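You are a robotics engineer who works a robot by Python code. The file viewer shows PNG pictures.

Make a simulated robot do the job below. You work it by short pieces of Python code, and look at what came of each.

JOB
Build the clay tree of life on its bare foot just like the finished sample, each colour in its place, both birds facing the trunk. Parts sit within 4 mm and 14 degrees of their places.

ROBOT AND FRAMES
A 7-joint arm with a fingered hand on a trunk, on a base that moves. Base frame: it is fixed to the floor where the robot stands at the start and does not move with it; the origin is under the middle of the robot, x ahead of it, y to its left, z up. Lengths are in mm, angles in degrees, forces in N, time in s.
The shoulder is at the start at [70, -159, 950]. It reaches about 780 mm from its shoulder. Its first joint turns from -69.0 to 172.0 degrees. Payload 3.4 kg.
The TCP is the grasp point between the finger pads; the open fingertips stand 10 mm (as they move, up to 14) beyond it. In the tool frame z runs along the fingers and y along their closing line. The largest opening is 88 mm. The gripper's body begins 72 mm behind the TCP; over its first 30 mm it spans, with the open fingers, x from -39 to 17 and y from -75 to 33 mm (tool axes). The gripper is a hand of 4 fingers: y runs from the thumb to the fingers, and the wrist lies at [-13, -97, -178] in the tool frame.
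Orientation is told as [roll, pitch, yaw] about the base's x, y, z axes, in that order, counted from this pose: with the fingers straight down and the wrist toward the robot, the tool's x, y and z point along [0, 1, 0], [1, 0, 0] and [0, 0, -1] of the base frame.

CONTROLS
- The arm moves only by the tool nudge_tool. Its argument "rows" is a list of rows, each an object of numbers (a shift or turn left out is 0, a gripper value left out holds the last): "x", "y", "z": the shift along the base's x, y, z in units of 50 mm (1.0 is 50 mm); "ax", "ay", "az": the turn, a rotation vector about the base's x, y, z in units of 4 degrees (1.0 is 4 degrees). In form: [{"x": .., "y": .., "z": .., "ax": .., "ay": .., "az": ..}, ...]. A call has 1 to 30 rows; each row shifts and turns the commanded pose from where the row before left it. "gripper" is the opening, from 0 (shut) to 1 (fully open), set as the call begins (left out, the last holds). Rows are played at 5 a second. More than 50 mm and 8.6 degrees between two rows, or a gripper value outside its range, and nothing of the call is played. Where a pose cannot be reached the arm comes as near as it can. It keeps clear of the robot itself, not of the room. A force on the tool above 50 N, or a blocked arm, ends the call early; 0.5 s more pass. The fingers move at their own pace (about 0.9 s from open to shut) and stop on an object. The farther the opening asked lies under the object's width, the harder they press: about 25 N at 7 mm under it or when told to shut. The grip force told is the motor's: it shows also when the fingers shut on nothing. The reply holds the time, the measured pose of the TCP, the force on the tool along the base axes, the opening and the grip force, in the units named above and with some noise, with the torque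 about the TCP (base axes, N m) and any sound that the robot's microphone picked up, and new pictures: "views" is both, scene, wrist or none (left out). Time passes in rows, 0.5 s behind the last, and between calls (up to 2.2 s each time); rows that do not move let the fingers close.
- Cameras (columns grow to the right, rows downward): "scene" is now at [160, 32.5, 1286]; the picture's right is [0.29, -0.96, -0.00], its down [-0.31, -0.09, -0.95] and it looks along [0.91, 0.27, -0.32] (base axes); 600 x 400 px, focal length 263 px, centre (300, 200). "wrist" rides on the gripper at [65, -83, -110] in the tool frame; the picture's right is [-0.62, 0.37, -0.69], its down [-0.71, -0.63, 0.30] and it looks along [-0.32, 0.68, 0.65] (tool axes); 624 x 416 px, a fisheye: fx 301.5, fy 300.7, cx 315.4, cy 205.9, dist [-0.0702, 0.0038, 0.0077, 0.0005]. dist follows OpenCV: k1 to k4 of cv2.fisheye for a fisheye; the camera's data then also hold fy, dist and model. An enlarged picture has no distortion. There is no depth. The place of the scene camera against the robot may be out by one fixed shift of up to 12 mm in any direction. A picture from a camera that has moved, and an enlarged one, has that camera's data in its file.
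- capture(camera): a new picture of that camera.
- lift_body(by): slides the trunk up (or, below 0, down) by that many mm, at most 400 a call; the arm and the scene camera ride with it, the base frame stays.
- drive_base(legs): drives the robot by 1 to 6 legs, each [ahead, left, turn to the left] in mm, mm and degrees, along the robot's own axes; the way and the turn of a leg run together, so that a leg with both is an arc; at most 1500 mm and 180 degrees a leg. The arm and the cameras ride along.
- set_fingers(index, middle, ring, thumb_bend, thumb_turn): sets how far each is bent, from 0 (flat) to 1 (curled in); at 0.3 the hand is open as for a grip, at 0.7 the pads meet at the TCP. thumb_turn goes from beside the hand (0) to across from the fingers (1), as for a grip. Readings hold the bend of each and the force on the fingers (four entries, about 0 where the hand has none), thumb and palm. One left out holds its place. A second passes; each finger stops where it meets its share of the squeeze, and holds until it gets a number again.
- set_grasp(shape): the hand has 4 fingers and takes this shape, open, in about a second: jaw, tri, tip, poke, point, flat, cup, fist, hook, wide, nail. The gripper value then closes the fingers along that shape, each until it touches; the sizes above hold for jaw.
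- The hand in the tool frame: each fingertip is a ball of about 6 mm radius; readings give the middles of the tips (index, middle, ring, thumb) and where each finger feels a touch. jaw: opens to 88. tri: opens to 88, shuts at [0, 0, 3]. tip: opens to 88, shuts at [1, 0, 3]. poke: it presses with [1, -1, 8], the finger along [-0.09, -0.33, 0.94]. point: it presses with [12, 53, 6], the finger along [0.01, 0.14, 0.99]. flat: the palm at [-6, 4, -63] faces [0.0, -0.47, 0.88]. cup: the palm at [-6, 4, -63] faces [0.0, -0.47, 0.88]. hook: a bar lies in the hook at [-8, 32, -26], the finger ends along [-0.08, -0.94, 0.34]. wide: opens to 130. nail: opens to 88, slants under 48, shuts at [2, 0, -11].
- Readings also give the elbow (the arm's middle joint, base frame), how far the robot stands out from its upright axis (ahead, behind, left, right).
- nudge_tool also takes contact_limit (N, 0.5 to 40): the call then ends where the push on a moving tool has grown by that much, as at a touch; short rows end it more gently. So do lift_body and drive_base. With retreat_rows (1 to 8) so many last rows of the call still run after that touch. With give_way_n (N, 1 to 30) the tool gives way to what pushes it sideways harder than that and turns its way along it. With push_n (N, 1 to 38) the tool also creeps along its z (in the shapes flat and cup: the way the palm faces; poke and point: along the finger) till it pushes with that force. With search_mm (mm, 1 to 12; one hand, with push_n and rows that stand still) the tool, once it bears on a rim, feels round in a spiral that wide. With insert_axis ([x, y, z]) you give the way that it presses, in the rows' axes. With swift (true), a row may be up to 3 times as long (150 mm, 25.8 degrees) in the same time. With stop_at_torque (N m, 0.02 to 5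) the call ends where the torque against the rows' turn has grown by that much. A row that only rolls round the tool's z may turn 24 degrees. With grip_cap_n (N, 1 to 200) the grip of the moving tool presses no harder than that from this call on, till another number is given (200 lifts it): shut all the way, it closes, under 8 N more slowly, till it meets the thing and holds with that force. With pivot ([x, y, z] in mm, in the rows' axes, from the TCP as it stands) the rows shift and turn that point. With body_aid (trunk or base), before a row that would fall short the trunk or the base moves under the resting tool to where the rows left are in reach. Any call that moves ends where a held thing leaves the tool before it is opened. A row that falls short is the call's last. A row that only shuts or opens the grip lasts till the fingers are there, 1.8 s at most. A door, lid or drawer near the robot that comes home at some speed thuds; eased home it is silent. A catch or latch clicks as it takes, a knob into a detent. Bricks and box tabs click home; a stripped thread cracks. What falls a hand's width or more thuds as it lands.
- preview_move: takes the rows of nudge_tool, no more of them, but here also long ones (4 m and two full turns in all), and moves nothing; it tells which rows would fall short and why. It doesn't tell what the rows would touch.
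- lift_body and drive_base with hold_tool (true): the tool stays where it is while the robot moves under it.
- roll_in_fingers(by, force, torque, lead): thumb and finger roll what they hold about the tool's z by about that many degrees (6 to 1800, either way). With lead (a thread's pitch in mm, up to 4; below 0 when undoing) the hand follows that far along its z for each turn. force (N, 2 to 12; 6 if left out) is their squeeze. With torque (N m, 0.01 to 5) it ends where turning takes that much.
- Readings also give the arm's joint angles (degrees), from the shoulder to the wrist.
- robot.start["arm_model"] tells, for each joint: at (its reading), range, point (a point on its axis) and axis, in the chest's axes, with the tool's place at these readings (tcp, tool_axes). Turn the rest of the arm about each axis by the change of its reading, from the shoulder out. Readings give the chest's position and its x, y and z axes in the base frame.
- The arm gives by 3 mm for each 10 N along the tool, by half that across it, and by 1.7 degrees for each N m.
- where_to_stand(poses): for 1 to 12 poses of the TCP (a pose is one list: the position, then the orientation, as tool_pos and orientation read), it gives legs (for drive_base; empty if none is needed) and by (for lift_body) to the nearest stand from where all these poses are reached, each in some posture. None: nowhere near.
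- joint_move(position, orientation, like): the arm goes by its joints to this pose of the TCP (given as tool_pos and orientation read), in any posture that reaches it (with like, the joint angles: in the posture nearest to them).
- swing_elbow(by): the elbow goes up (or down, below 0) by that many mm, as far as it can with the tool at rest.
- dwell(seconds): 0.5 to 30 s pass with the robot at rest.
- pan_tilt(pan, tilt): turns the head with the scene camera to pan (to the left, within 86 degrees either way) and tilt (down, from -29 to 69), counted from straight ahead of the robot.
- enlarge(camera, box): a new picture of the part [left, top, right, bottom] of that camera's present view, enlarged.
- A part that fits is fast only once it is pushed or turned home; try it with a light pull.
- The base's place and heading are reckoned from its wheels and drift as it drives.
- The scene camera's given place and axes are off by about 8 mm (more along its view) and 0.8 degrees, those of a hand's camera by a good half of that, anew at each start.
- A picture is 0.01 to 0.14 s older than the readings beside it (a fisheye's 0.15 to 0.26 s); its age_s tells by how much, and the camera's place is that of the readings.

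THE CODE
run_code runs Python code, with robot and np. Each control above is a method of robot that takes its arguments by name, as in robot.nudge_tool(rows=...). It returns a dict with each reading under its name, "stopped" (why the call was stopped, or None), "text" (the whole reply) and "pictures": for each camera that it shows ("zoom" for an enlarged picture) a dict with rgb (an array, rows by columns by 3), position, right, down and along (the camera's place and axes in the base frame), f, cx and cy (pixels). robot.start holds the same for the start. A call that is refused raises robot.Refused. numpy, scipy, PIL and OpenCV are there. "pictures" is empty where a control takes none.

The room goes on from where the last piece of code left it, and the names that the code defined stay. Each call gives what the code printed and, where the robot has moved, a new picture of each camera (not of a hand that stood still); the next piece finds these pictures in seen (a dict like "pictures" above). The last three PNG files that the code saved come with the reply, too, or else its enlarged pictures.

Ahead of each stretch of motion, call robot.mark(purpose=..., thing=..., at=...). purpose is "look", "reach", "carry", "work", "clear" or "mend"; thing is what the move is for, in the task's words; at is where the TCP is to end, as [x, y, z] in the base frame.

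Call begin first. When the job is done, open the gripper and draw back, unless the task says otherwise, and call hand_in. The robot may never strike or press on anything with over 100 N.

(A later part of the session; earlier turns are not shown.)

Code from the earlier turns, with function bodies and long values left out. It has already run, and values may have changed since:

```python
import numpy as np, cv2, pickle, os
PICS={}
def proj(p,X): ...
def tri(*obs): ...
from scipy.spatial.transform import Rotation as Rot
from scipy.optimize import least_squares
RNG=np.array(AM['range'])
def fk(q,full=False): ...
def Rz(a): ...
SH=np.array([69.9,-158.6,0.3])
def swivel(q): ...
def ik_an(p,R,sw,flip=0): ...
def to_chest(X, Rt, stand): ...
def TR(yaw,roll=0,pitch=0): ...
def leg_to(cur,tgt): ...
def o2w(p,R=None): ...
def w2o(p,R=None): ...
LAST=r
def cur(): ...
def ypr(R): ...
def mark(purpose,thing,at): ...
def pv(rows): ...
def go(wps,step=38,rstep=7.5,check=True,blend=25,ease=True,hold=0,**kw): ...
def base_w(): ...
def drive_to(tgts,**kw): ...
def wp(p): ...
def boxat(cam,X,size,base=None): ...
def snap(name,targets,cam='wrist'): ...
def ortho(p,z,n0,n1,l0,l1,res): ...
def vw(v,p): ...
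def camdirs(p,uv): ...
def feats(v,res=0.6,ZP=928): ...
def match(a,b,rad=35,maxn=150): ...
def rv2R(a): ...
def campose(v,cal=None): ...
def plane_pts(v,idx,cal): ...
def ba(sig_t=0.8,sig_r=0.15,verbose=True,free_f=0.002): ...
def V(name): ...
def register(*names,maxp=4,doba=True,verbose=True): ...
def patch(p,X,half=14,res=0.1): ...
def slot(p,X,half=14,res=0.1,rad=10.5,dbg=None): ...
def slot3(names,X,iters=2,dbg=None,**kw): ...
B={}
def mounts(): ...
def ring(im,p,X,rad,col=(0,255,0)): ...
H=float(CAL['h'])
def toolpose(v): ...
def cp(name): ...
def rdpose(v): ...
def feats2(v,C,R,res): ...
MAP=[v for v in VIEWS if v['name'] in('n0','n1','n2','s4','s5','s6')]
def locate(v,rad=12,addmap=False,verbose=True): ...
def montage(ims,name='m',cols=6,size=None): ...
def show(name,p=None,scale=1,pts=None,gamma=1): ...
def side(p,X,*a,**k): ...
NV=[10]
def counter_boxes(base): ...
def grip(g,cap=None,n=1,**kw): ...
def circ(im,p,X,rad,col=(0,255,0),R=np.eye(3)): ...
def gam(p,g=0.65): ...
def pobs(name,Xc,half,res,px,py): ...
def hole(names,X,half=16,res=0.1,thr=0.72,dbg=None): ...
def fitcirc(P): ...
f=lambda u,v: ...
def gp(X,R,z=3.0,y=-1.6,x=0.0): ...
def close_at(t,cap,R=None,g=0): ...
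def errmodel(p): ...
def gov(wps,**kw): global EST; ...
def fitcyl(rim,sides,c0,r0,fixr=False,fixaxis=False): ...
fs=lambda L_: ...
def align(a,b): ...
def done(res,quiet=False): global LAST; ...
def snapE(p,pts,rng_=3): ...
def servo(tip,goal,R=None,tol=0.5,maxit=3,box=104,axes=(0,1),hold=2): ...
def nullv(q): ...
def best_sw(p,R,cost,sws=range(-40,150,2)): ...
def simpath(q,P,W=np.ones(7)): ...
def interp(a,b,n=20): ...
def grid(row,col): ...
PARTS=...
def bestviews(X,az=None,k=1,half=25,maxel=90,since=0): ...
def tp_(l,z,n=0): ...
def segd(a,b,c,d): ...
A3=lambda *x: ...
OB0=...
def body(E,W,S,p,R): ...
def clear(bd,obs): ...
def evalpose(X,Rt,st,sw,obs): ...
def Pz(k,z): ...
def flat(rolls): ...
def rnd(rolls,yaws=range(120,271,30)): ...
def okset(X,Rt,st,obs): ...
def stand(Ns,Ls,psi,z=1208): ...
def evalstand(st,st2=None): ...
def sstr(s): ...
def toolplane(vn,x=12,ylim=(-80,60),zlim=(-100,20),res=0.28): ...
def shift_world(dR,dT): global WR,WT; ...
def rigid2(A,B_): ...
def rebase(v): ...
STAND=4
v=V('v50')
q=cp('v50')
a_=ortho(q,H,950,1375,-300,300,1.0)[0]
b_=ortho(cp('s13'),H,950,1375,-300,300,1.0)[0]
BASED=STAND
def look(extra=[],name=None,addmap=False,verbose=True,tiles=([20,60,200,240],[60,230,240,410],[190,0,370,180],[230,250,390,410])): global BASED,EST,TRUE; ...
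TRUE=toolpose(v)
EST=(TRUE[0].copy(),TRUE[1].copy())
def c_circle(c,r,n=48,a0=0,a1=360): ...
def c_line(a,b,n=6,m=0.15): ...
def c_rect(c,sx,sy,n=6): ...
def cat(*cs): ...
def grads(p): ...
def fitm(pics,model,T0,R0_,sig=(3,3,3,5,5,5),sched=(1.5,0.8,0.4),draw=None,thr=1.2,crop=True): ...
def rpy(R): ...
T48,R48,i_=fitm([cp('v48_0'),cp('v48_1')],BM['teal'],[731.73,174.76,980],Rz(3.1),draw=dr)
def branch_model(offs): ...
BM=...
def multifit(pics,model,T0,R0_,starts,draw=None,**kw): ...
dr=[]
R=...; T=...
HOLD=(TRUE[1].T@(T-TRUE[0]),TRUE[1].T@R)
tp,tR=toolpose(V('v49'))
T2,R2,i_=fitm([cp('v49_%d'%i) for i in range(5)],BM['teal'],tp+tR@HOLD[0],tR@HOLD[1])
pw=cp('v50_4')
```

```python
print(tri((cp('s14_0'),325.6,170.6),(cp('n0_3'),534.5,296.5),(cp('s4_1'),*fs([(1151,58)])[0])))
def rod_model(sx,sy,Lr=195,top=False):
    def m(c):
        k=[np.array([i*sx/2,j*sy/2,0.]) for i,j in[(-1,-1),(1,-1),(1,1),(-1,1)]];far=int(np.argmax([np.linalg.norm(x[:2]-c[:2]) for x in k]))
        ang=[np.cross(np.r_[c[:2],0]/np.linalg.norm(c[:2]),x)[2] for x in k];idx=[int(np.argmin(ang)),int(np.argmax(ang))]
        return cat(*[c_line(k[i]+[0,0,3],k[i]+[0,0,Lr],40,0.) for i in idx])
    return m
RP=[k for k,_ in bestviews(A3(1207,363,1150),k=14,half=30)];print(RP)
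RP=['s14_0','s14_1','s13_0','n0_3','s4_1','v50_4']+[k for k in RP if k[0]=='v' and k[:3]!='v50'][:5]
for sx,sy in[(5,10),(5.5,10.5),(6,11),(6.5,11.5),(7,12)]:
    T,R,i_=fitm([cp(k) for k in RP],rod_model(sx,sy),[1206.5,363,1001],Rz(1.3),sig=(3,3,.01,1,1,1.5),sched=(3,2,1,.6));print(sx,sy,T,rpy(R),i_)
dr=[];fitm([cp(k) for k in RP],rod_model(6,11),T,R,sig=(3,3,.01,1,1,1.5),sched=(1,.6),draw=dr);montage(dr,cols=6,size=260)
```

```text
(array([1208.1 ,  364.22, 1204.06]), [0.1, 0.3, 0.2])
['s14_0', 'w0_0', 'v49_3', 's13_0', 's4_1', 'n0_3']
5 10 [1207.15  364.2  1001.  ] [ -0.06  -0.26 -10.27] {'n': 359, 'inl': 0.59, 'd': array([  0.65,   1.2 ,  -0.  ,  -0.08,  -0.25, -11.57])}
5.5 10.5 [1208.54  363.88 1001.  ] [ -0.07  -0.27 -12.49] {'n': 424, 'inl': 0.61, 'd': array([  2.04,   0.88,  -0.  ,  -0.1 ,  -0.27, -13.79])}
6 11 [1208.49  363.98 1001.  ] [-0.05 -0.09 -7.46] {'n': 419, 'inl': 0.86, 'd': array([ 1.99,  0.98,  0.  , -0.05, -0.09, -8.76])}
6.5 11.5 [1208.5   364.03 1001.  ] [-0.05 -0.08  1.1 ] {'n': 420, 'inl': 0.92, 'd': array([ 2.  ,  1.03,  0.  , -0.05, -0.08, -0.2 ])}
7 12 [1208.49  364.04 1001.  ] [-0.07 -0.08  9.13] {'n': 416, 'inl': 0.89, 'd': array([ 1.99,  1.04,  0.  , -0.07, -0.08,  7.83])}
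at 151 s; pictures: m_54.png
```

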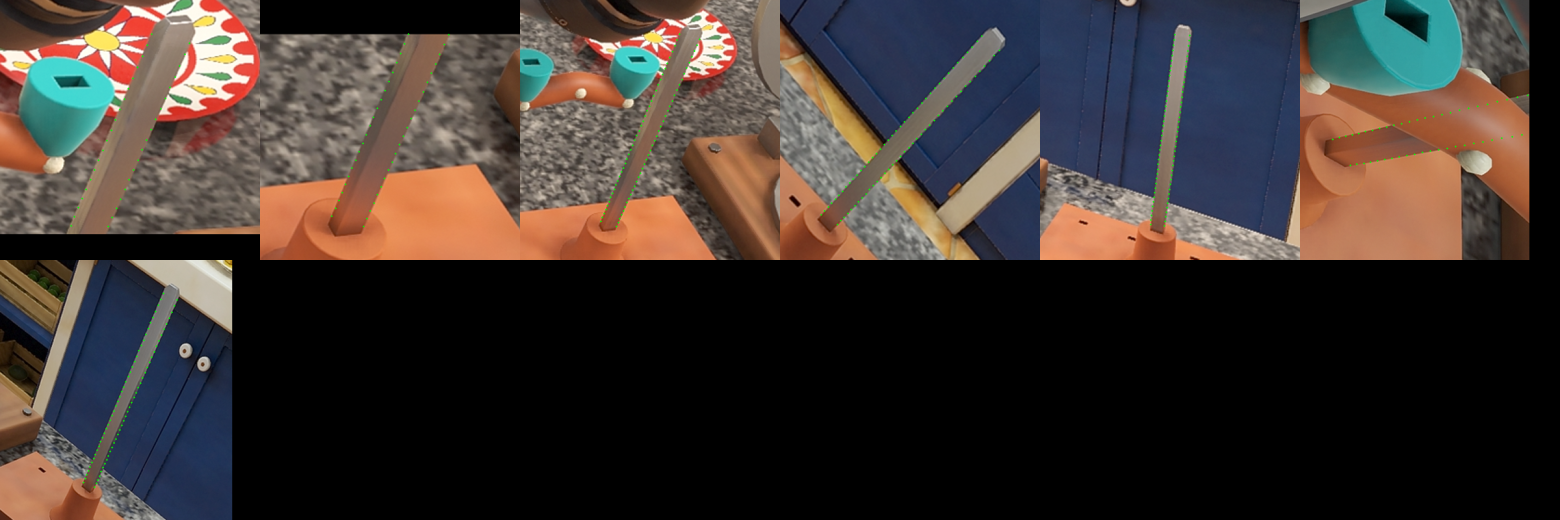

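```python
ROD=np.array([1208.35,364.15]);RTOP=1204.1
FS={}
for k,l in[('red',-79),('yellow',-28),('purple',28),('orange',80)]:
    X0=tp_(l,955,39);obs=[];inf=[]
    for it in range(3):
        obs=[];inf=[]
        for nm in['s14_2','v50_4','s5_2','n0_3','v49_3','s13_0']:
            s_=slot(cp(nm),X0,half=11,rad=6.5)
            if s_ is not None and 7.5<s_[2][0]<10.5 and s_[2][1]<7: obs.append((cp(nm),*proj(cp(nm),s_[0])));inf.append((nm,round(s_[1],1),s_[2].round(1).tolist()))
        X0,e=tri(*obs)
    FS[k]=X0;print(k,X0,e,[i[1] for i in inf],inf[0])
d=FS['orange']-FS['red'];print('foot angle',np.degrees(np.arctan2(-d[0],d[1])))
T,R,i_=fitm([cp(k) for k in['s14_1','v50_4','s5_2','n0_3','s13_0']],c_circle([0,0,0],14.5),np.r_[ROD,1001],np.eye(3),sig=(.3,.3,5,.01,.01,.01),sched=(3,2,1,.5));print('stub top',T,i_)
def hand(p,R,op):
    yt=op/2+5;f=np.interp
    T=lambda *x:p+R@np.array(x,float)
    ty=[8.5,23.6,35,50];dip=f(yt,ty,[17,29,38,50]);pip=f(yt,ty,[28,37,40,45]);tt=yt+3;ip=f(tt,[7,14,24,36,50],[14,20,31,37,47]);mc=f(tt,[7,14,24,36,50],[23,27,36,39,45])
    h={}
    for nme,x in[('index',7.3),('middle',-7.3)]:
        h[nme+'1']=(T(x,yt,3),T(x,dip,-8),6.5);h[nme+'2']=(T(x,dip,-8),T(x,pip,-26),7);h[nme+'3']=(T(x,pip,-26),T(x,25,-62),7.5)
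    h['ring1']=(T(-21.5,-6,-48),T(-22,-2,-32),6.5);h['ring2']=(T(-22,-2,-32),T(-22,17,-31),7);h['ring3']=(T(-22,17,-31),T(-22,23,-64),7.5)
    h['thumb1']=(T(0,-tt,2.5),T(0,-ip,-14),7);h['thumb2']=(T(0,-ip,-14),T(0,-mc,-44),8);h['thenar']=(T(0,-mc+8,-50),T(-2,-24,-66),15)
    for x in(-24,2): h['palm%d'%x]=(T(x,18,-72),T(x,-50,-112),15)
    h['flange']=(T(-12,-55,-122),T(-12.7,-96.8,-177.8),44);h['cam']=(T(30,-75,-135),T(74,-86,-114),25)
    return h
def upr(k,z0,z1,r): return (Pz(k,z0),Pz(k,z1),r)
def plate(X,ang,half,zs,r): u=Rz(ang)@A3(0,1,0);return [(np.r_[X[:2],z]-u*h,np.r_[X[:2],z]+u*h,r) for z,h in zip(zs,half)]
def shape(kind,X,ang=4.6):
    """capsules of a part whose collar stands at X"""
    z=X[2];c=lambda a,b,r:(np.r_[X[:2],z+a],np.r_[X[:2],z+b],r)
    if kind=='fruit': return [c(12,20,11.8),c(25,33,6.5)]
    if kind=='holder': return [c(13,16,13.5),c(25,69,7),c(70,84,1)]
    if kind=='flower': return plate(X,ang,[13,14,13,0],[z+14,z+24,z+32,z+38],6.5)
    if kind=='leaf': return plate(X,ang,[5,7,4,0],[z+12,z+22,z+31,z+40],5.5)
    if kind=='bird':
        f=Rz(ang)@A3(-1,0,0);P=lambda a,b:np.r_[X[:2],z+b]+f*a
        return [(P(-9,14),P(8,14),8),(P(9,26),P(9,26.1),7.5),(P(12,26),P(20,26),2.5),(P(-12,19),P(-21,30),4)]
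KIND={'orange':'fruit','holder1':'holder','leaf1':'leaf','bluebird':'bird','yfruit':'fruit','pinkfl':'flower','purplefl':'flower','redfruit':'fruit','redbird':'bird','leaf2':'leaf','holder2':'holder','pfruit':'fruit'}
def branchcaps(T,ang,offs):
    u=Rz(ang)@A3(0,1,0);return [(T-[0,0,14],T-[0,0,16],19),(T-[0,0,12]+u*offs[0],T-[0,0,12]+u*offs[-1],8)]+[(T+u*o-[0,0,5],T+u*o-[0,0,6],12.5) for o in offs]
OFFS={'teal':[-133.9,-74.4,74.4,133.9],'yellow':[-87.2,87.2],'pink':[-49.6,49.6]}
OBS={k:shape(KIND[k],X) for k,X in PARTS.items()}
OBS.update({k:[v_] for k,v_ in OB0.items() if k not in('molc','rod')})
OBS['rod']=[(tp_(0,950),tp_(0,1198),7)];OBS['stub']=[(tp_(0,940),tp_(0,988),19)]
t_=np.radians(np.arange(0,361,30));rim=np.c_[1190+95*np.cos(t_),78+95*np.sin(t_),np.full(13,1005.)];OBS['molc']=[(rim[i],rim[i+1],12) for i in range(12)]
OBS['ybead']=[(A3(883,-118,938),A3(883,-118,966),18)];OBS['bbead']=[(A3(885,-35,938),A3(885,-35,953),18)]
OBS['yellow']=branchcaps(A3(950,-88,954.8),0,OFFS['yellow']);OBS['pink']=branchcaps(A3(1018,-38,954.8),0,OFFS['pink'])
OBS['sun']=plate(A3(1017,-146,0),0,[8,20,22,20,8],[940,965,980,992,1003],8)
def segd_v(a,b,C,D):
    u=b-a;v_=D-C;w=a-C;A=u@u+1e-9;B_=v_@u;Cc=(v_*v_).sum(1)+1e-9;Dd=w@u;E=(v_*w).sum(1);den=A*Cc-B_*B_
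    s=np.clip(np.where(den>1e-6,(B_*E-Cc*Dd)/np.maximum(den,1e-6),0),0,1);t=np.clip((B_*s+E)/Cc,0,1);s=np.clip((B_*t-Dd)/A,0,1)
    return np.linalg.norm(a+s[:,None]*u-C-t[:,None]*v_,axis=1)
def gaps(bd,skip=()):
    L_=[(k,*c) for k,cs in OBS.items() if k not in skip for c in cs];C=np.array([l[1] for l in L_]);D=np.array([l[2] for l in L_]);r2=np.array([l[3] for l in L_]);o={}
    for k,(a,b,r1) in bd.items():
        d=segd_v(a,b,C,D)-r1-r2
        for i in np.where(d<25)[0]:
            if L_[i][0] not in o or d[i]<o[L_[i][0]][0]: o[L_[i][0]]=(round(float(d[i])),k)
        lo=min(a[2],b[2])-r1;P=a if a[2]<b[2] else b
        fl=949.7 if (610<P[0]<1005 and 15<P[1]<380) else 955 if (1145<P[0]<1272 and 250<P[1]<478) else H if P[0]<1385 else 0
        if lo-fl<10 and not k.startswith('held') and ('floor' not in o or lo-fl<o['floor'][0]): o['floor']=(round(float(lo-fl)),k)
    return o
def simulate(steps,op=30,held=None,skip=(),q=None,st=None,start=None,verbose=True):
    """steps: (p,R) tool waypoints in the island frame, or ('base',(N,L,heading)); held: capsules in the tool frame"""
    q=np.array(LAST['joint angles']) if q is None else np.array(q,float);st=list(np.r_[base_w(),LAST['chest position'][2]+4]) if st is None else list(st)
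    def world(q,st):
        p,R,P,A=fk(q,True);Rb=Rz(st[2]);o=A3(st[0],st[1],st[3]);return Rb@p+o,Rb@R,P@Rb.T+o
    cur_=(EST if start is None else start);worst={};mm=(999,0);Dm=0;hd=999;sws=[]
    def chk(q,st,p,R):
        nonlocal mm,Dm,hd
        _,_,P=world(q,st);bd=hand(p,R,op);bd['upper']=(P[1],P[3],48);bd['fore']=(P[3],P[5],38)
        for i,(a,b,r_) in enumerate(held or []): bd['held%d'%i]=(p+R@a,p+R@b,r_)
        for k,x in gaps(bd,skip).items():
            if k not in worst or x[0]<worst[k][0]: worst[k]=x
        m=np.minimum(q-RNG[:,0],RNG[:,1]-q);m[3]=RNG[3,1]-q[3];mm=min(mm,(round(float(m.min())),int(m.argmin())+1));Dm=max(Dm,np.linalg.norm(P[5]-P[1]))
        Pc=fk(q,True)[2];hd=min(hd,segd(Pc[3],Pc[5],A3(0,0,300),A3(150,0,337)),segd(Pc[1],Pc[3],A3(0,0,300),A3(150,0,337)))
    for s in steps:
        if isinstance(s[0],str) and s[0]=='base':
            a=np.array(st[:3]);b=np.array(s[1],float);b[2]=a[2]+(b[2]-a[2]+180)%360-180;pc=to_chest(*cur_,st)
            for f in np.linspace(0,1,13)[1:]:
                st[:3]=a+f*(b-a);cur_=(Rz(st[2])@pc[0]+A3(st[0],st[1],st[3]),Rz(st[2])@pc[1]);chk(q,st,*cur_)
        elif isinstance(s[0],str) and s[0]=='swivel':
            pc=to_chest(*cur_,st)
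            for sw in np.linspace(swivel(q),s[1],6)[1:]: q=min(ik_an(*pc,sw)[0],key=lambda o:np.abs(o[3]-q).sum())[3];chk(q,st,*cur_)
        else:
            nx=(np.array(s[0],float),cur_[1] if s[1] is None else s[1]);n=max(3,int(np.linalg.norm(nx[0]-cur_[0])/12),int(np.degrees(Rot.from_matrix(nx[1]@cur_[1].T).magnitude())/5))
            for p,R in interp(cur_,nx,n):
                q=simpath(q,[to_chest(p,R,st)])[0];chk(q,st,p,R)
            cur_=nx
        sws.append(round(swivel(q)))
    if verbose: print('sim: joint margin',mm,'Dmax %.0f head %.0f'%(Dm,hd),'sw',sws,'q',q.round(0).astype(int).tolist(),'gaps',dict(sorted(worst.items(),key=lambda t:t[1][0])))
    return dict(q=q,st=st,start=cur_,mm=mm,D=Dm,gaps=worst,sw=sws,head=hd)
Rg=Rz(181.2);R=Rg@HOLD[1].T;t=np.r_[ROD,RTOP+30.3+8]-R@HOLD[0];print(t,ypr(R))
simulate([(t+[30,-60,8],R),(t,R),(t-[0,0,212],R)],op=26);
```

```text
red [1251.35  286.51  954.09] [0.3, 0.2, 0.5, 0.3, 0.2] [np.float64(93.1), np.float64(92.9), np.float64(90.3), np.float64(93.0), np.float64(92.7)] ('s14_2', np.float64(93.1), [8.9, 5.4])
yellow [1249.23  336.06  954.06] [0.2, 0.2, 0.5, 0.3, 0.3] [np.float64(92.4), np.float64(92.4), np.float64(89.9), np.float64(92.7), np.float64(91.8)] ('s14_2', np.float64(92.4), [8.8, 5.3])
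purple [1246.83  395.44  954.33] [0.2, 0.2, 0.3] [np.float64(92.0), np.float64(92.4), np.float64(92.1)] ('s14_2', np.float64(92.0), [8.8, 5.3])
orange [1244.68  445.13  954.1 ] [0.2, 0.2, 0.5, 0.4, 0.2, 0.2] [np.float64(92.2), np.float64(92.6), np.float64(90.4), np.float64(92.8), np.float64(92.9), np.float64(91.0)] ('s14_2', np.float64(92.2), [8.8, 5.4])
foot angle 2.409205831075053
stub top [1207.23  361.35  999.74] {'n': 130, 'inl': 0.54, 'd': array([-1.12, -2.8 , -1.26,  0.  , -0.  ,  0.  ])}
[1208.51  366.16 1235.06] [-176.43   24.66   -1.12]
sim: joint margin (29, 1) Dmax 494 head 346 sw [98, 95, 79] q [112, 78, 57, 84, -57, -41, -4] gaps {'rod': (5, 'index1'), 'stub': (10, 'middle1')}
at 151 s; pictures: none, as the robot has not moved
```

```python
FA=2.4;Rg=Rz(180+FA);R=Rg@HOLD[1].T;t=np.r_[ROD,RTOP+30.3+8]-R@HOLD[0]
mark('carry','teal branch (onto the rod)',t-[0,0,212])
gov([(t+[25,-50,10],R),(t,R)],step=30,blend=20,hold=2)
def heldfit(key,n,idx,starts=None,draw=None,extra=[],**kw):
    global HOLD
    pics=[cp('%s_%d'%(n,i)) for i in idx]+extra;T0=TRUE[0]+TRUE[1]@HOLD[0];R0_=TRUE[1]@HOLD[1]
    if starts: T,R,i_=multifit(pics,BM[key],T0,R0_,starts,sched=(2.5,1.5,.8,.4),draw=draw,**kw)
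    else: T,R,i_=fitm(pics,BM[key],T0,R0_,sched=(2,1.2,.7,.4),draw=draw,**kw)
    HOLD=(TRUE[1].T@(T-TRUE[0]),TRUE[1].T@R);print('held',T,rpy(R),i_,'moved',(T-T0).round(2));return T,R
def lookheld(key,more=[]):
    T=EST[0]+EST[1]@HOLD[0];R=EST[1]@HOLD[1];offs=OFFS.get(key,[])
    tg=[(T,104)]+[(T+R@A3(0,o,4),104) for o in offs if (EST[1].T@R@A3(0,o,0))[0]>-80]
    return look(tg+more),range(len(tg))
n,idx=lookheld('teal',[(np.r_[ROD,1170],104)]);dr=[];T,R=heldfit('teal',n,idx,draw=dr)
s=snap('s15',[(np.r_[ROD,RTOP+10],66),([1250,150,925],110),([1050,-120,925],110),([1280,550,925],110)],cam='scene');locate(s,rad=25)
print('bottom of hole',T-R@A3(0,0,30.3)-np.r_[ROD,RTOP])
montage(dr[:3]+[gam(PICS['%s_%d'%(n,len(idx))]),gam(PICS['s15_0'],.8)],cols=3,size=400)
```

```text
t153.0 W [1209.5  365.9 1231.1] [-175.1   24.9   -1.4] F [-0.4  0.3 -2.3] op 25.5 gf 20.4 q [134, 69, 63, 73, -58, -69, 6] sw 94 cz 1210.3  
v51 n 7278 tool [1209.65  362.46 1234.46] [-175.31   24.95   -1.1 ] true-read [ 0.1 -3.4  3.4]
held [1209.47  360.65 1241.69] [   0.64    0.47 -178.24] {'n': 191, 'inl': 0.79, 'd': array([-0.05,  0.16, -0.12, -0.33, -0.45, -0.58])} moved [-0.05  0.16 -0.12]
s15 n 4696 rms 0.16 corr [-11.56  11.09   0.96  -0.01  -0.03  -0.11] sd 0.02 0.002
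bottom of hole [ 1.38 -3.83  7.3 ]
at 153 s; pictures: scene, wrist, m_55.png
```

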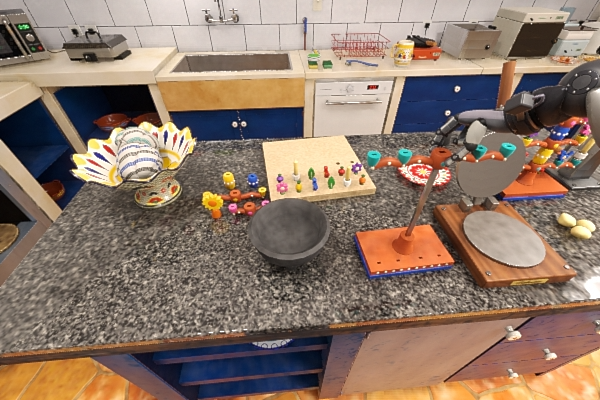

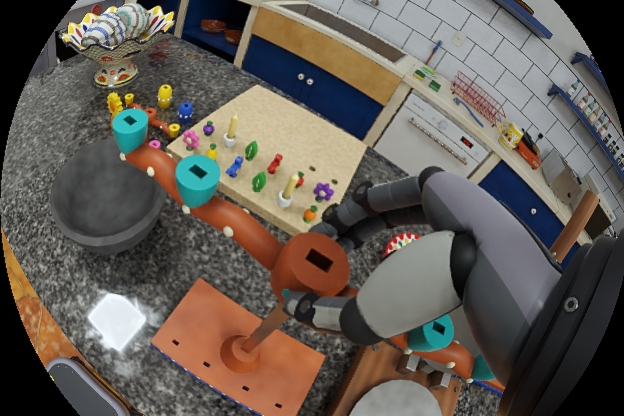

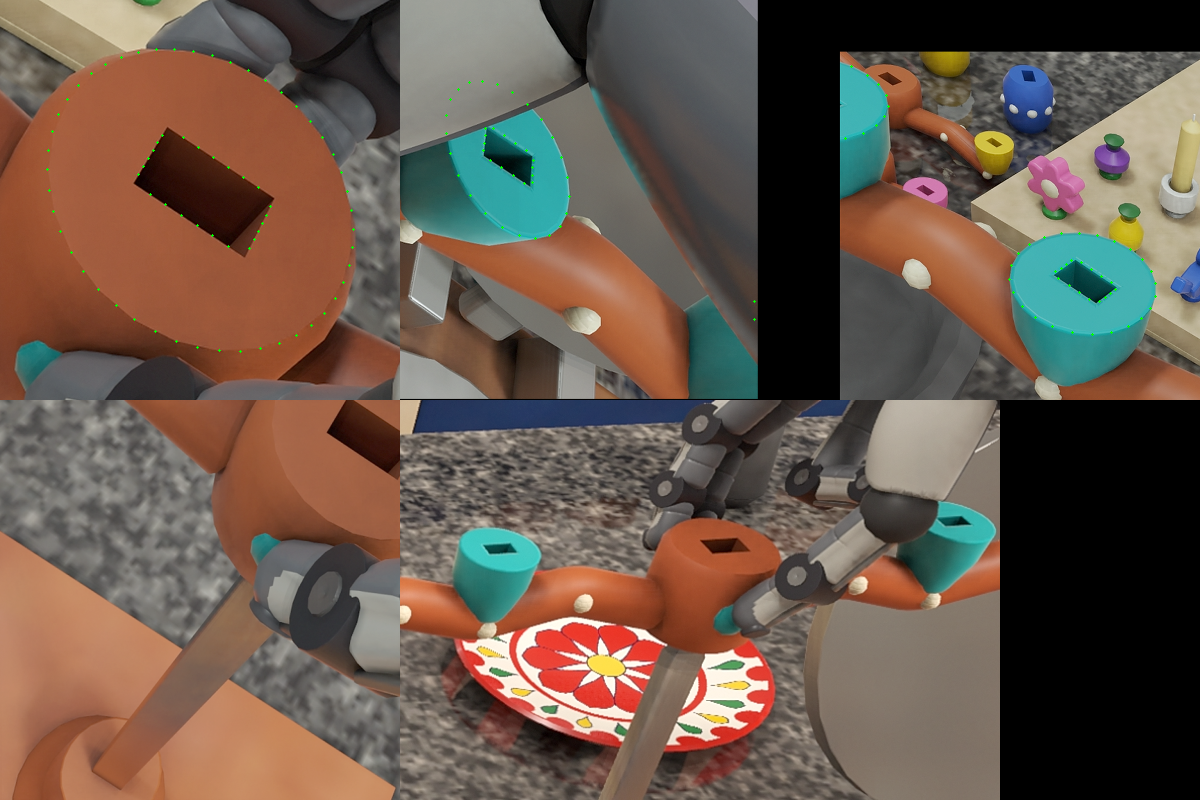

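```python
T,R=heldfit('teal',n,idx,extra=[cp('s15_0')])
Tr,Rr,i_=fitm([cp('s15_0'),cp('v51_%d'%len(idx))],rod_model(6.5,11.5),np.r_[ROD,1001],Rz(FA),sig=(3,3,.01,.05,.05,.1),sched=(2,1,.6));print(Tr,i_)
tip=HOLD[0]-HOLD[1]@A3(0,0,30.3);R=Rg@HOLD[1].T
n=servo(tip,np.r_[ROD,RTOP+2.5],R,tol=0.6)
```

```text
held [1210.07  361.08 1242.46] [   0.52    0.34 -178.36] {'n': 295, 'inl': 0.7, 'd': array([ 0.6 ,  0.43,  0.77,  0.12,  0.13, -0.12])} moved [0.6  0.43 0.77]
[1208.49  364.05 1001.  ] {'n': 95, 'inl': 0.95, 'd': array([ 0.14, -0.1 ,  0.  , -0.  ,  0.  ,  2.61])}
t153.9 W [1206.5  368.2 1226.3] [-174.4   24.1   -1.5] F [ 0.1  0.2 -2.2] op 25.5 gf 19.8 q [133, 69, 63, 72, -58, -69, 4] sw 93 cz 1210.3  
    v52 left [-1.16  2.38  0.3 ]
t154.6 W [1208.2  367.2 1224.3] [-174.3   24.    -1.4] F [ 0.2 -0.7 -1.9] op 25.5 gf 19.7 q [133, 69, 63, 73, -58, -69, 5] sw 94 cz 1210.3  
    v53 left [ 0.42  0.58 -0.55]
at 155 s; pictures: scene, wrist, 545_zoom.png, 546_zoom.png, 547_zoom.png
```

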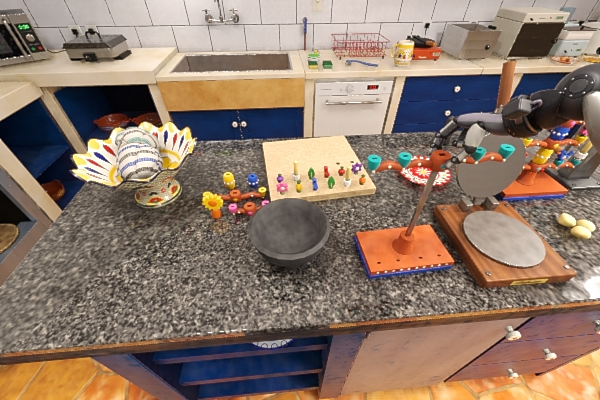

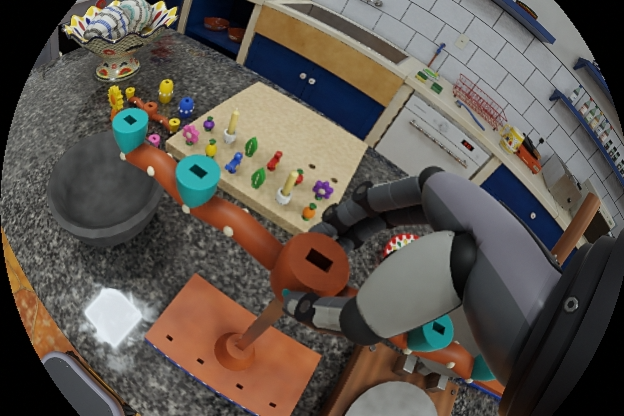

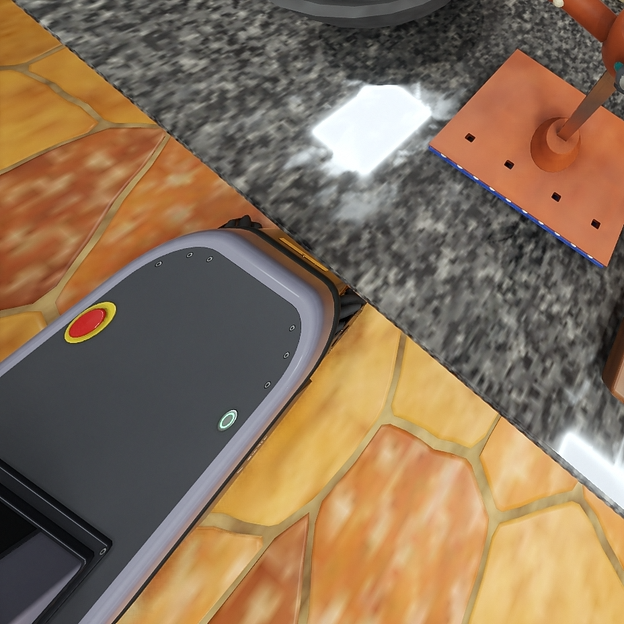

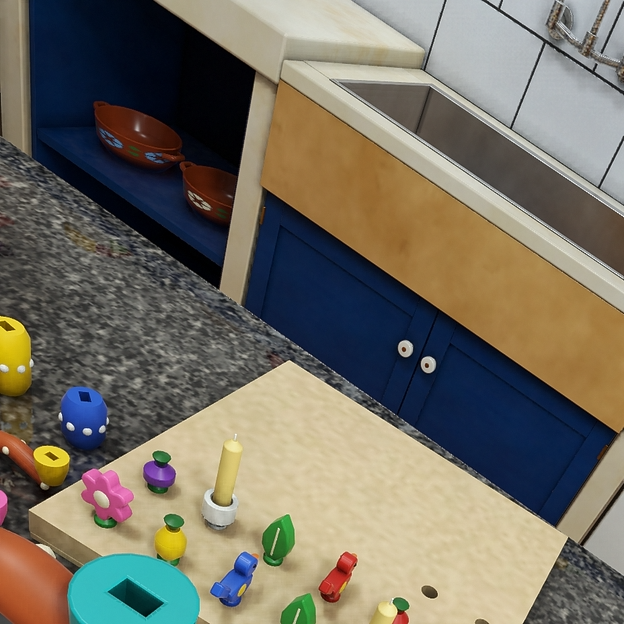

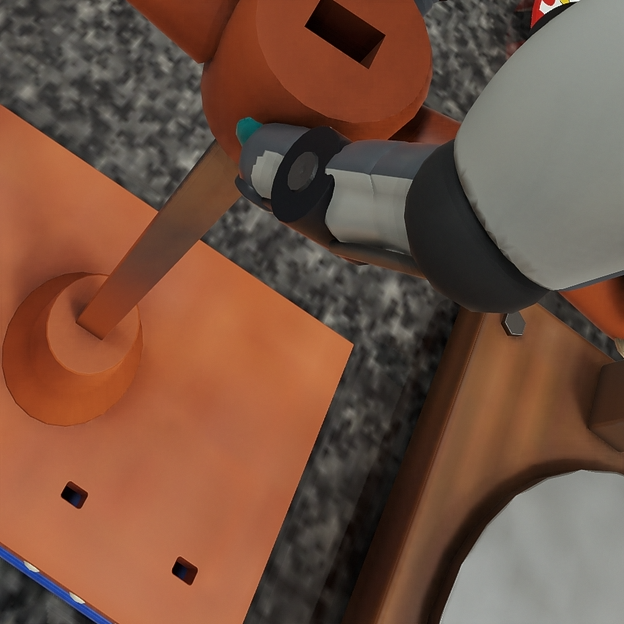

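```python
t=np.r_[ROD,RTOP-42]-TRUE[1]@tip
gov([(t,None)],step=5,ease=False,contact_limit=5,hold=1)
n,idx=lookheld('teal');dr=[];T,R=heldfit('teal',n,idx,draw=dr);print('rel rod',T[:2]-ROD,T[2]-30.3-RTOP,LAST['finger forces'],LAST['torque']);montage(dr[:1],size=400)
```

```text
t156.9 W [1208.8  366.8 1183.3] [-174.3   24.    -1.3] F [2.7 1.3 0. ] op 25.5 gf 20.0 q [129, 73, 63, 77, -60, -64, 4] sw 92 cz 1210.3  
v54 n 5684 tool [1208.3   365.34 1186.95] [-174.5    24.03   -1.24] true-read [-0.5 -1.4  3.6]
held [1208.21  363.69 1194.18] [  -0.      0.51 -176.7 ] {'n': 178, 'inl': 0.78, 'd': array([-0.56, -0.15, -0.75, -0.37, -0.36,  0.88])} moved [-0.56 -0.15 -0.75]
rel rod [-0.14 -0.46] -40.217581682876926 [8.9, 8.0, 0.0, 0.0, 18.4, 0.0] [0.02, -0.04, 0.01]
at 157 s; pictures: scene, wrist, m_56.png
```

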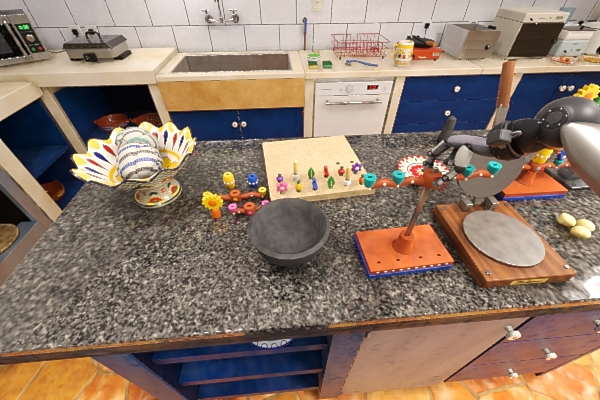

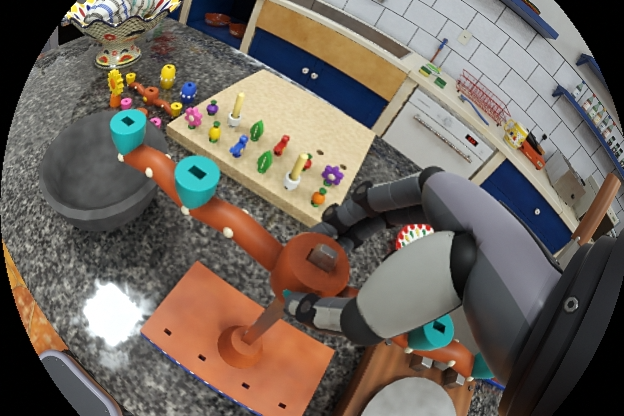

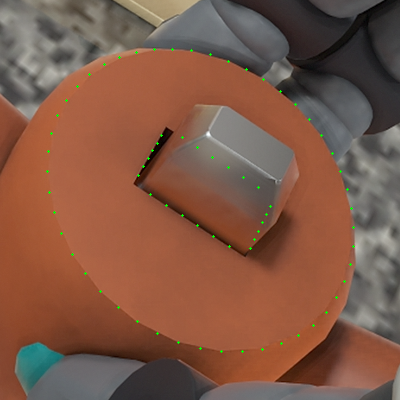

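```python
p0=EST[0];dz=T[2]-30.3-1010
gov([(p0+[0.9,0.5,-10],None),(p0+[0.9,0.5,-dz],None)],step=10,blend=0,ease=False,contact_limit=9,hold=1)
n,idx=lookheld('teal');dr=[];T,R=heldfit('teal',n,idx,draw=dr);print('rel rod',T[:2]-ROD,T[2]-30.3,LAST['finger forces'],LAST['torque']);montage(dr[:1],size=300)
```

```text
t163.5 W [1208.4  367.9 1026.8] [-174.4   24.    -1.5] F [ 0.2  2.9 -0.6] op 25.5 gf 20.1 q [114, 77, 55, 83, -55, -42, -5] sw 79 cz 1210.8  
v55 n 3553 tool [1208.92  365.74 1032.82] [-174.47   23.99   -1.31] true-read [ 0.5 -2.2  6. ]
held [1208.72  363.87 1040.06] [  -0.     -0.32 -177.15] {'n': 179, 'inl': 0.68, 'd': array([-0.12, -0.2 ,  0.01, -0.08,  0.76, -0.49])} moved [-0.12 -0.2   0.01]
rel rod [ 0.37 -0.28] 1009.762942058449 [9.7, 9.0, 0.0, 0.1, 18.2, 0.1] [-0.01, 0.0, 0.01]
at 164 s; pictures: scene, wrist, m_57.png
```

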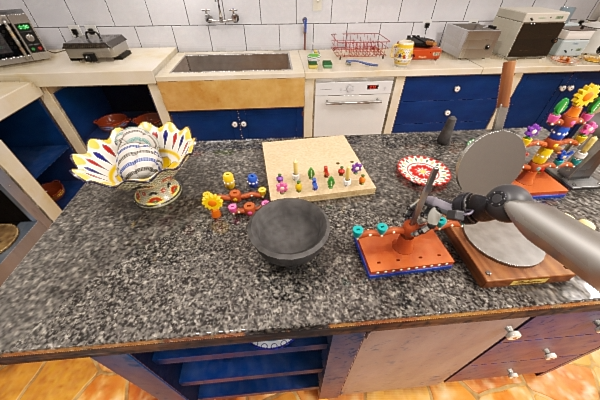

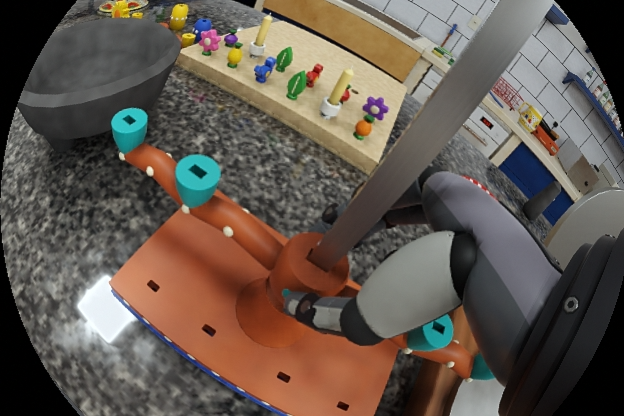

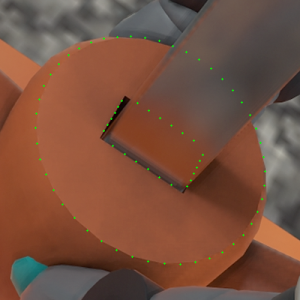

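```python
p0=EST[0]
gov([(p0+[0,0.4,-16],None)],step=3,ease=False,contact_limit=4,hold=1)
n,idx=lookheld('teal');dr=[];T,R=heldfit('teal',n,idx,draw=dr);print('rel rod',T[:2]-ROD,T[2]-30.3,LAST['finger forces'],LAST['torque']);montage(dr[:1],size=300)
def gtest(k,z,yaw,roll,op,skip=(),dn=0,X=None):
    R=TR(yaw,roll);X=(Pz(k,z) if X is None else X)+Rz(4.6)@A3(dn,0,0);return dict(sorted(gaps(hand(gp(X,R),R,op),skip=(k,)+tuple(skip)).items(),key=lambda t:t[1][0])[:4])
for a in [('bluebird',963,274.6,-15,28),('bluebird',963,274.6,-25,28),('bluebird',963,94.6,20,28),('redbird',963,94.6,30,28),('redbird',963,94.6,35,28),('holder1',967,184.6,22,40),('holder1',967,150,22,40),('holder1',967,94.6,22,40),('holder2',967,184.6,22,40),('holder2',967,94.6,30,40),('holder2',967,135,22,40),
  ('orange',967,94.6,30,36),('yfruit',968,94.6,30,36),('redfruit',963,94.6,35,38),('pfruit',962,94.6,35,38),('pinkfl',974,184.6,0,28),('purplefl',974,184.6,0,28),('leaf1',972,184.6,0,26),('leaf2',972,184.6,0,26)]:
    print(a,gtest(*a))
```

```text
t165.4 W [1208.3  367.2 1017.1] [-174.3   24.    -1.4] F [-0.2  0.8 -0.5] op 26.2 gf 20.2 q [113, 77, 54, 83, -54, -41, -7] sw 77 cz 1210.9 STOP stopped in row 7: the force on the tool changed by as much as was aske 
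v56 n 3393 tool [1208.62  365.96 1021.37] [-174.4    24.03   -1.28] true-read [ 0.3 -1.2  4.3]
held [1208.19  363.88 1028.95] [   0.03    0.11 -177.21] {'n': 178, 'inl': 0.7, 'd': array([-0.22, -0.22,  0.33,  0.02, -0.4 , -0.12])} moved [-0.22 -0.22  0.33]
rel rod [-0.16 -0.27] 998.6515469338694 [10.7, 8.4, 0.0, 0.1, 17.5, 0.0] [0.02, -0.01, 0.0]
('bluebird', 963, 274.6, -15, 28) {'floor': (5, 'index1'), 'yfruit': (7, 'middle3'), 'leaf1': (8, 'thumb2')}
('bluebird', 963, 274.6, -25, 28) {'floor': (4, 'index1'), 'yfruit': (7, 'middle2'), 'leaf1': (8, 'thumb2')}
('bluebird', 963, 94.6, 20, 28) {'floor': (4, 'middle1'), 'leaf1': (5, 'index2'), 'yfruit': (9, 'thumb2')}
('redbird', 963, 94.6, 30, 28) {'floor': (3, 'middle1'), 'leaf1': (5, 'ring1'), 'redfruit': (8, 'index3'), 'leaf2': (9, 'thumb2')}
('redbird', 963, 94.6, 35, 28) {'leaf1': (1, 'ring1'), 'floor': (3, 'middle1'), 'redfruit': (8, 'index2'), 'leaf2': (9, 'thumb2')}
('holder1', 967, 184.6, 22, 40) {'floor': (8, 'middle1'), 'orange': (8, 'ring2'), 'redfruit': (10, 'index2'), 'purplefl': (18, 'middle3')}
('holder1', 967, 150, 22, 40) {'orange': (4, 'ring3'), 'floor': (8, 'middle1'), 'redfruit': (16, 'index1'), 'purplefl': (22, 'index3')}
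('holder1', 967, 94.6, 22, 40) {'orange': (6, 'index2'), 'leaf1': (6, 'thumb2'), 'floor': (8, 'middle1')}
('holder2', 967, 184.6, 22, 40) {'leaf2': (7, 'ring2'), 'floor': (8, 'middle1'), 'yfruit': (11, 'thumb2')}
('holder2', 967, 94.6, 30, 40) {'leaf2': (4, 'index2'), 'floor': (7, 'middle1'), 'pfruit': (7, 'thumb2'), 'yfruit': (9, 'ring1')}
('holder2', 967, 135, 22, 40) {'leaf2': (4, 'middle3'), 'floor': (8, 'middle1'), 'pfruit': (19, 'thumb1'), 'yfruit': (21, 'thumb2')}
('orange', 967, 94.6, 30, 36) {'floor': (7, 'middle1'), 'holder1': (8, 'thumb1')}
('yfruit', 968, 94.6, 30, 36) {'pinkfl': (-1, 'thumb2'), 'bluebird': (7, 'middle3'), 'floor': (8, 'middle1')}
('redfruit', 963, 94.6, 35, 38) {'holder1': (-12, 'palm-24'), 'purplefl': (-5, 'index2'), 'floor': (3, 'middle1'), 'redbird': (10, 'thumb2')}
('pfruit', 962, 94.6, 35, 38) {'pinkfl': (0, 'ring1'), 'floor': (2, 'middle1'), 'holder2': (4, 'index3'), 'yfruit': (21, 'ring3')}
('pinkfl', 974, 184.6, 0, 28) {'pfruit': (17, 'index2')}
('purplefl', 974, 184.6, 0, 28) {'orange': (18, 'thumb2')}
('leaf1', 972, 184.6, 0, 26) {'redbird': (3, 'index2'), 'holder1': (18, 'ring2')}
('leaf2', 972, 184.6, 0, 26) {'bluebird': (7, 'thumb1')}
at 165 s; pictures: scene, wrist, m_58.png
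```

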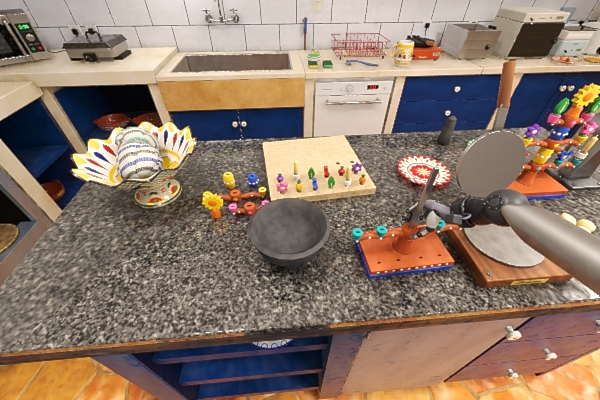

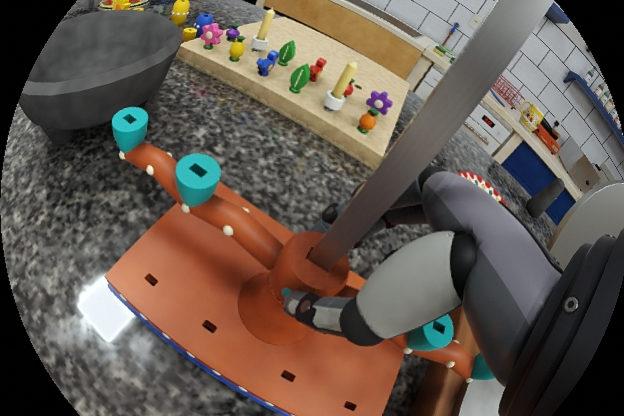

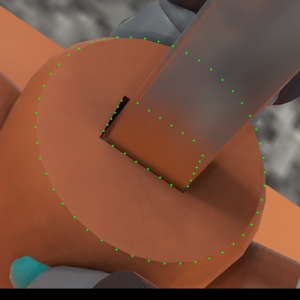

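```python
mark('clear','teal branch',EST[0]+[0,0,205])
grip(0.58,cap=200)
TT=T.copy();OBS['teal']=branchcaps(A3(*ROD,1029.4),FA,OFFS['teal'])
n=look([(T,104),(T+[0,-75,4],104),(T+[0,-134,4],104),(T+[0,75,4],104)]);T,R,i_=fitm([cp(n+'_%d'%i) for i in range(4)],BM['teal'],T,R,sched=(2,1.2,.7,.4));print('teal',T,rpy(R),i_)
allp=['v45_%d'%i for i in range(5)]+['v50_1','v53_3','s13_3','s14_4','s15_2','v21_1','v21_2','v42_2']
for k,X0 in[('ybead',[883,-118,979.6]),('bbead',[885,-35,966.6]),('yhub',[950,-88,954.8]),('phub',[1018,-38,954.8])]:
    X,e,inf=slot3([a for a in allp if not(a[:3] in('v21','v42','v45') and k=='yhub')],X0,iters=3);B[k]=X;print(k,X,e,[(i[0],float(i[1])) for i in inf])
def cst(Ns,Ls,h=180): o=Rz(h)@SH;return [Ns-o[0],Ls-o[1],h]
def rel(p,R,st_to):
    """the tool pose in the present stand that becomes (p,R) after a drive to st_to"""
    b=base_w();dR=Rz(b[2]-st_to[2]);return dR@(np.array(p,float)-A3(st_to[0],st_to[1],0))+A3(b[0],b[1],0),dR@R
Rk=TR(155,33);X=B['ybead'];tk=gp([X[0],X[1],966],Rk);SP=cst(1530,30);hv=rel(tk+[0,0,100],Rk,SP);p0=EST[0]
W1=[(p0+[0,10,205],None),(p0+[-20,-70,215],None),hv]
simulate(W1+[('base',SP),(tk,Rk)],op=52,skip=('ybead',));montage([gam(PICS[n+'_0'])],size=200)
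```

```text
t166.9 W [1208.1  367.5 1017.1] [-174.3   24.1   -1.4] F [-0.1  0.   0.2] op 52.0 gf 0.0 q [113, 77, 54, 83, -54, -40, -7] sw 77 cz 1211.0  
   tips [[6.9, 31.7, 2.4], [-7.7, 32.0, 4.1], [-20.5, -6.6, -46.8], [0.4, -31.8, 3.5]] ff [0.0, 0.1, 0.0, 0.0, 0.0, 0.0] tq [-0.02, -0.01, -0.01]
v57 n 3426 tool [1208.42  366.12 1021.59] [-174.44   24.03   -1.29] true-read [ 0.4 -1.4  4.5]
teal [1208.57  363.93 1028.99] [   0.02    0.24 -176.67] {'n': 165, 'inl': 0.71, 'd': array([ 0.38,  0.05,  0.04,  0.02, -0.13,  0.53])}
ybead [ 957.17  -98.04 1033.06] [0.1, 0.1, 0.1] [('s13_3', 83.0), ('s14_4', 84.3), ('s15_2', 83.7)]
bbead [883.45 -35.87 966.13] [0.1, 0.1, 0.0, 0.0, 0.1] [('v45_2', 53.2), ('v53_3', 53.1), ('s13_3', 52.2), ('s14_4', 52.6), ('s15_2', 53.7)]
yhub [914.17 -97.77 923.16] [0.0, 0.0, 0.0] [('s13_3', 91.6), ('s14_4', 89.4), ('s15_2', 90.2)]
phub [1016.55  -40.58  955.13] [1.4, 1.4, 0.7, 0.4, 0.5, 3.8] [('v45_1', 93.2), ('v45_3', 93.0), ('s13_3', 92.3), ('s14_4', 93.5), ('s15_2', 92.8), ('v21_1', 127.3)]
sim: joint margin (30, 5) Dmax 499 head 346 sw [93, 88, 54, 54, 56] q [104, 26, 49, 86, -134, -32, 133] gaps {'yellow': (5, 'middle1'), 'teal': (9, 'middle1'), 'rod': (11, 'palm2'), 'sun': (16, 'thumb2'), 'pink': (23, 'thumb2')}
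at 167 s; pictures: scene, wrist, m_59.png
```

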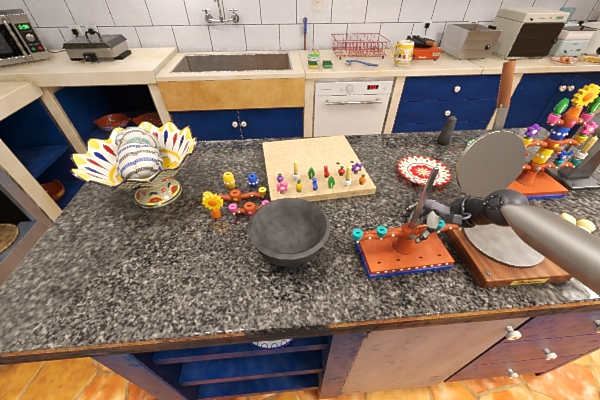

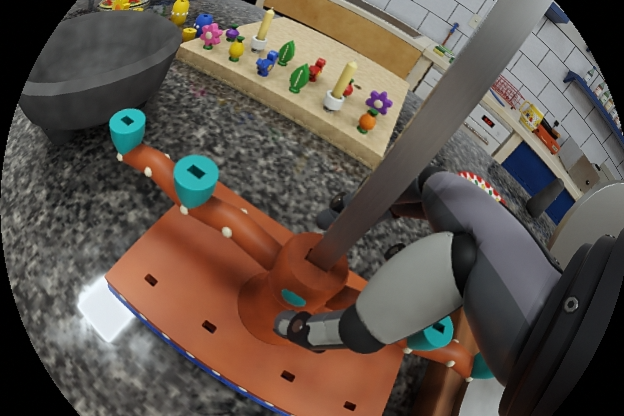

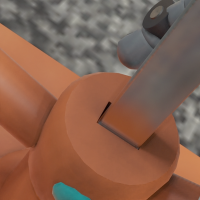

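```python
for k,X0 in[('ybead',[883,-118,979.5]),('bbead',[885,-35,966.6]),('yhub',[950,-88,954.8]),('phub',[1018,-38,954.8])]:
    s_=slot(cp('s14_4'),np.array(X0,float));s_=slot(cp('s14_4'),s_[0]);B[k]=s_[0];B[k+'_a']=s_[1];print(k,s_)
OBS['ybead']=[(np.r_[B['ybead'][:2],938],np.r_[B['ybead'][:2],966],18)];OBS['yellow']=branchcaps(B['yhub'],B['yhub_a']-90,OFFS['yellow']);OBS['pink']=branchcaps(B['phub'],B['phub_a']-90,OFFS['pink'])
X=B['ybead'];tk=gp([X[0],X[1],966],Rk);SP=cst(1530,30);hv=rel(tk+[0,0,90],Rk,SP);p0=EST[0]
W1=[(p0+[0,10,205],None),(p0+[-20,-70,215],None),hv];print(hv[0])
simulate(W1+[('base',SP),(tk,Rk)],op=52,skip=('ybead',));
```

```text
Traceback (most recent call last):
  File "code99", line 3, in <module>
    s_=slot(cp('s14_4'),np.array(X0,float));s_=slot(cp('s14_4'),s_[0]);B[k]=s_[0];B[k+'_a']=s_[1];print(k,s_)
                                               ~~~~^^^^^^^^^^^^^^^^^^^
  File "code27", line 22, in slot
    top=np.percentile(g[rr<rad],65);dark=np.percentile(g[rr<rad],4)
                      ~^^^^^^^^
IndexError: boolean index did not match indexed array along axis 1; size of axis is 281 but size of corresponding boolean axis is 280
at 167 s; pictures: none, as the robot has not moved
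```

```python
def patch(p,X,half=14,res=0.1):
    return ortho(p,X[2],X[0]-half+1e-6,X[0]+half,X[1]-half+1e-6,X[1]+half,res)
for k,X0 in[('ybead',[883,-118,979.5]),('bbead',[885,-35,966.6]),('yhub',[950,-88,954.8]),('phub',[1018,-38,954.8])]:
    s_=slot(cp('s14_4'),np.array(X0,float));s_=slot(cp('s14_4'),s_[0]);B[k]=s_[0];B[k+'_a']=s_[1];print(k,s_)
OBS['ybead']=[(np.r_[B['ybead'][:2],938],np.r_[B['ybead'][:2],966],18)];OBS['yellow']=branchcaps(B['yhub'],B['yhub_a']-90,OFFS['yellow']);OBS['pink']=branchcaps(B['phub'],B['phub_a']-90,OFFS['pink'])
X=B['ybead'];tk=gp([X[0],X[1],966],Rk);SP=cst(1530,30);hv=rel(tk+[0,0,90],Rk,SP);p0=EST[0]
W1=[(p0+[0,10,205],None),(p0+[-20,-70,215],None),hv];print(hv[0])
simulate(W1+[('base',SP),(tk,Rk)],op=52,skip=('ybead',));
```

```text
ybead (array([ 884.29, -115.23,  979.5 ]), np.float64(84.23207526202019), array([12.41,  7.07]))
bbead (array([884.08, -35.8 , 966.6 ]), np.float64(52.5793539190213), array([12.24,  7.46]))
yhub (array([951.5 , -89.55, 954.8 ]), np.float64(89.41980154529078), array([12.03,  7.42]))
phub (array([1016.28,  -41.05,  954.8 ]), np.float64(93.53825615717128), array([12.36,  7.47]))
[1043.02   27.33 1058.52]
sim: joint margin (32, 2) Dmax 531 head 346 sw [93, 88, 47, 47, 42] q [101, 9, 40, 56, -99, -19, 108] gaps {'teal': (9, 'middle1'), 'rod': (11, 'palm2'), 'bbead': (23, 'ring3')}
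at 167 s; pictures: none, as the robot has not moved
```

```python
def step_base(st):
    global STAND,EST
    b0=base_w();r=done(robot.drive_base(legs=[leg_to(b0,st)]));STAND+=1;b1=base_w()
    dR=Rz(b1[2]-b0[2]);EST=(dR@(EST[0]-A3(b0[0],b0[1],0))+A3(b1[0],b1[1],0),dR@EST[1]);print('base',b1.round(1),'wanted',np.round(st,1),r['stands out']);return r
mark('clear','teal branch',W1[0][0])
mark('reach','yellow bead',tk)
gov(W1,blend=18)
step_base(SP)
n=look([(X-[0,0,10],120)],addmap=True);p=cp(n+'_0');im=gam(p);circ(im,p,X,13);montage([im],size=360);print(slot(p,X))
```

```text
t171.2 W [1040.9   27.6 1056.4] [157.4  33.   -0.2] F [0.3 0.4 1.1] op 52.7 gf 0.0 q [110, 13, 45, 61, -88, -27, 95] sw 47 cz 1209.2  
t173.3 W [ 886.9 -110.6 1054.6] [155.2  32.9  -0.2] F [-0.5 -0.4 -0.6] op 52.7 gf 0.0 q [110, 13, 45, 61, -88, -27, 95] sw 47 cz 1209.5  
base [1603.3 -128.4 -180.2] wanted [1599.9 -128.6  180. ] [764.0, 254.0, 266.0, 281.0]
rebased [-0.   2.3] base [1603.8 -126.5 -180.2]
v58 n 3513 tool [ 887.38 -108.35 1059.8 ] [155.04  33.    -0.05] true-read [-0.   0.   5.2]
(array([ 886.02, -112.39,  979.5 ]), np.float64(100.07041085056308), array([19.49, 15.53]))
at 173 s; pictures: scene, wrist, m_60.png
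```

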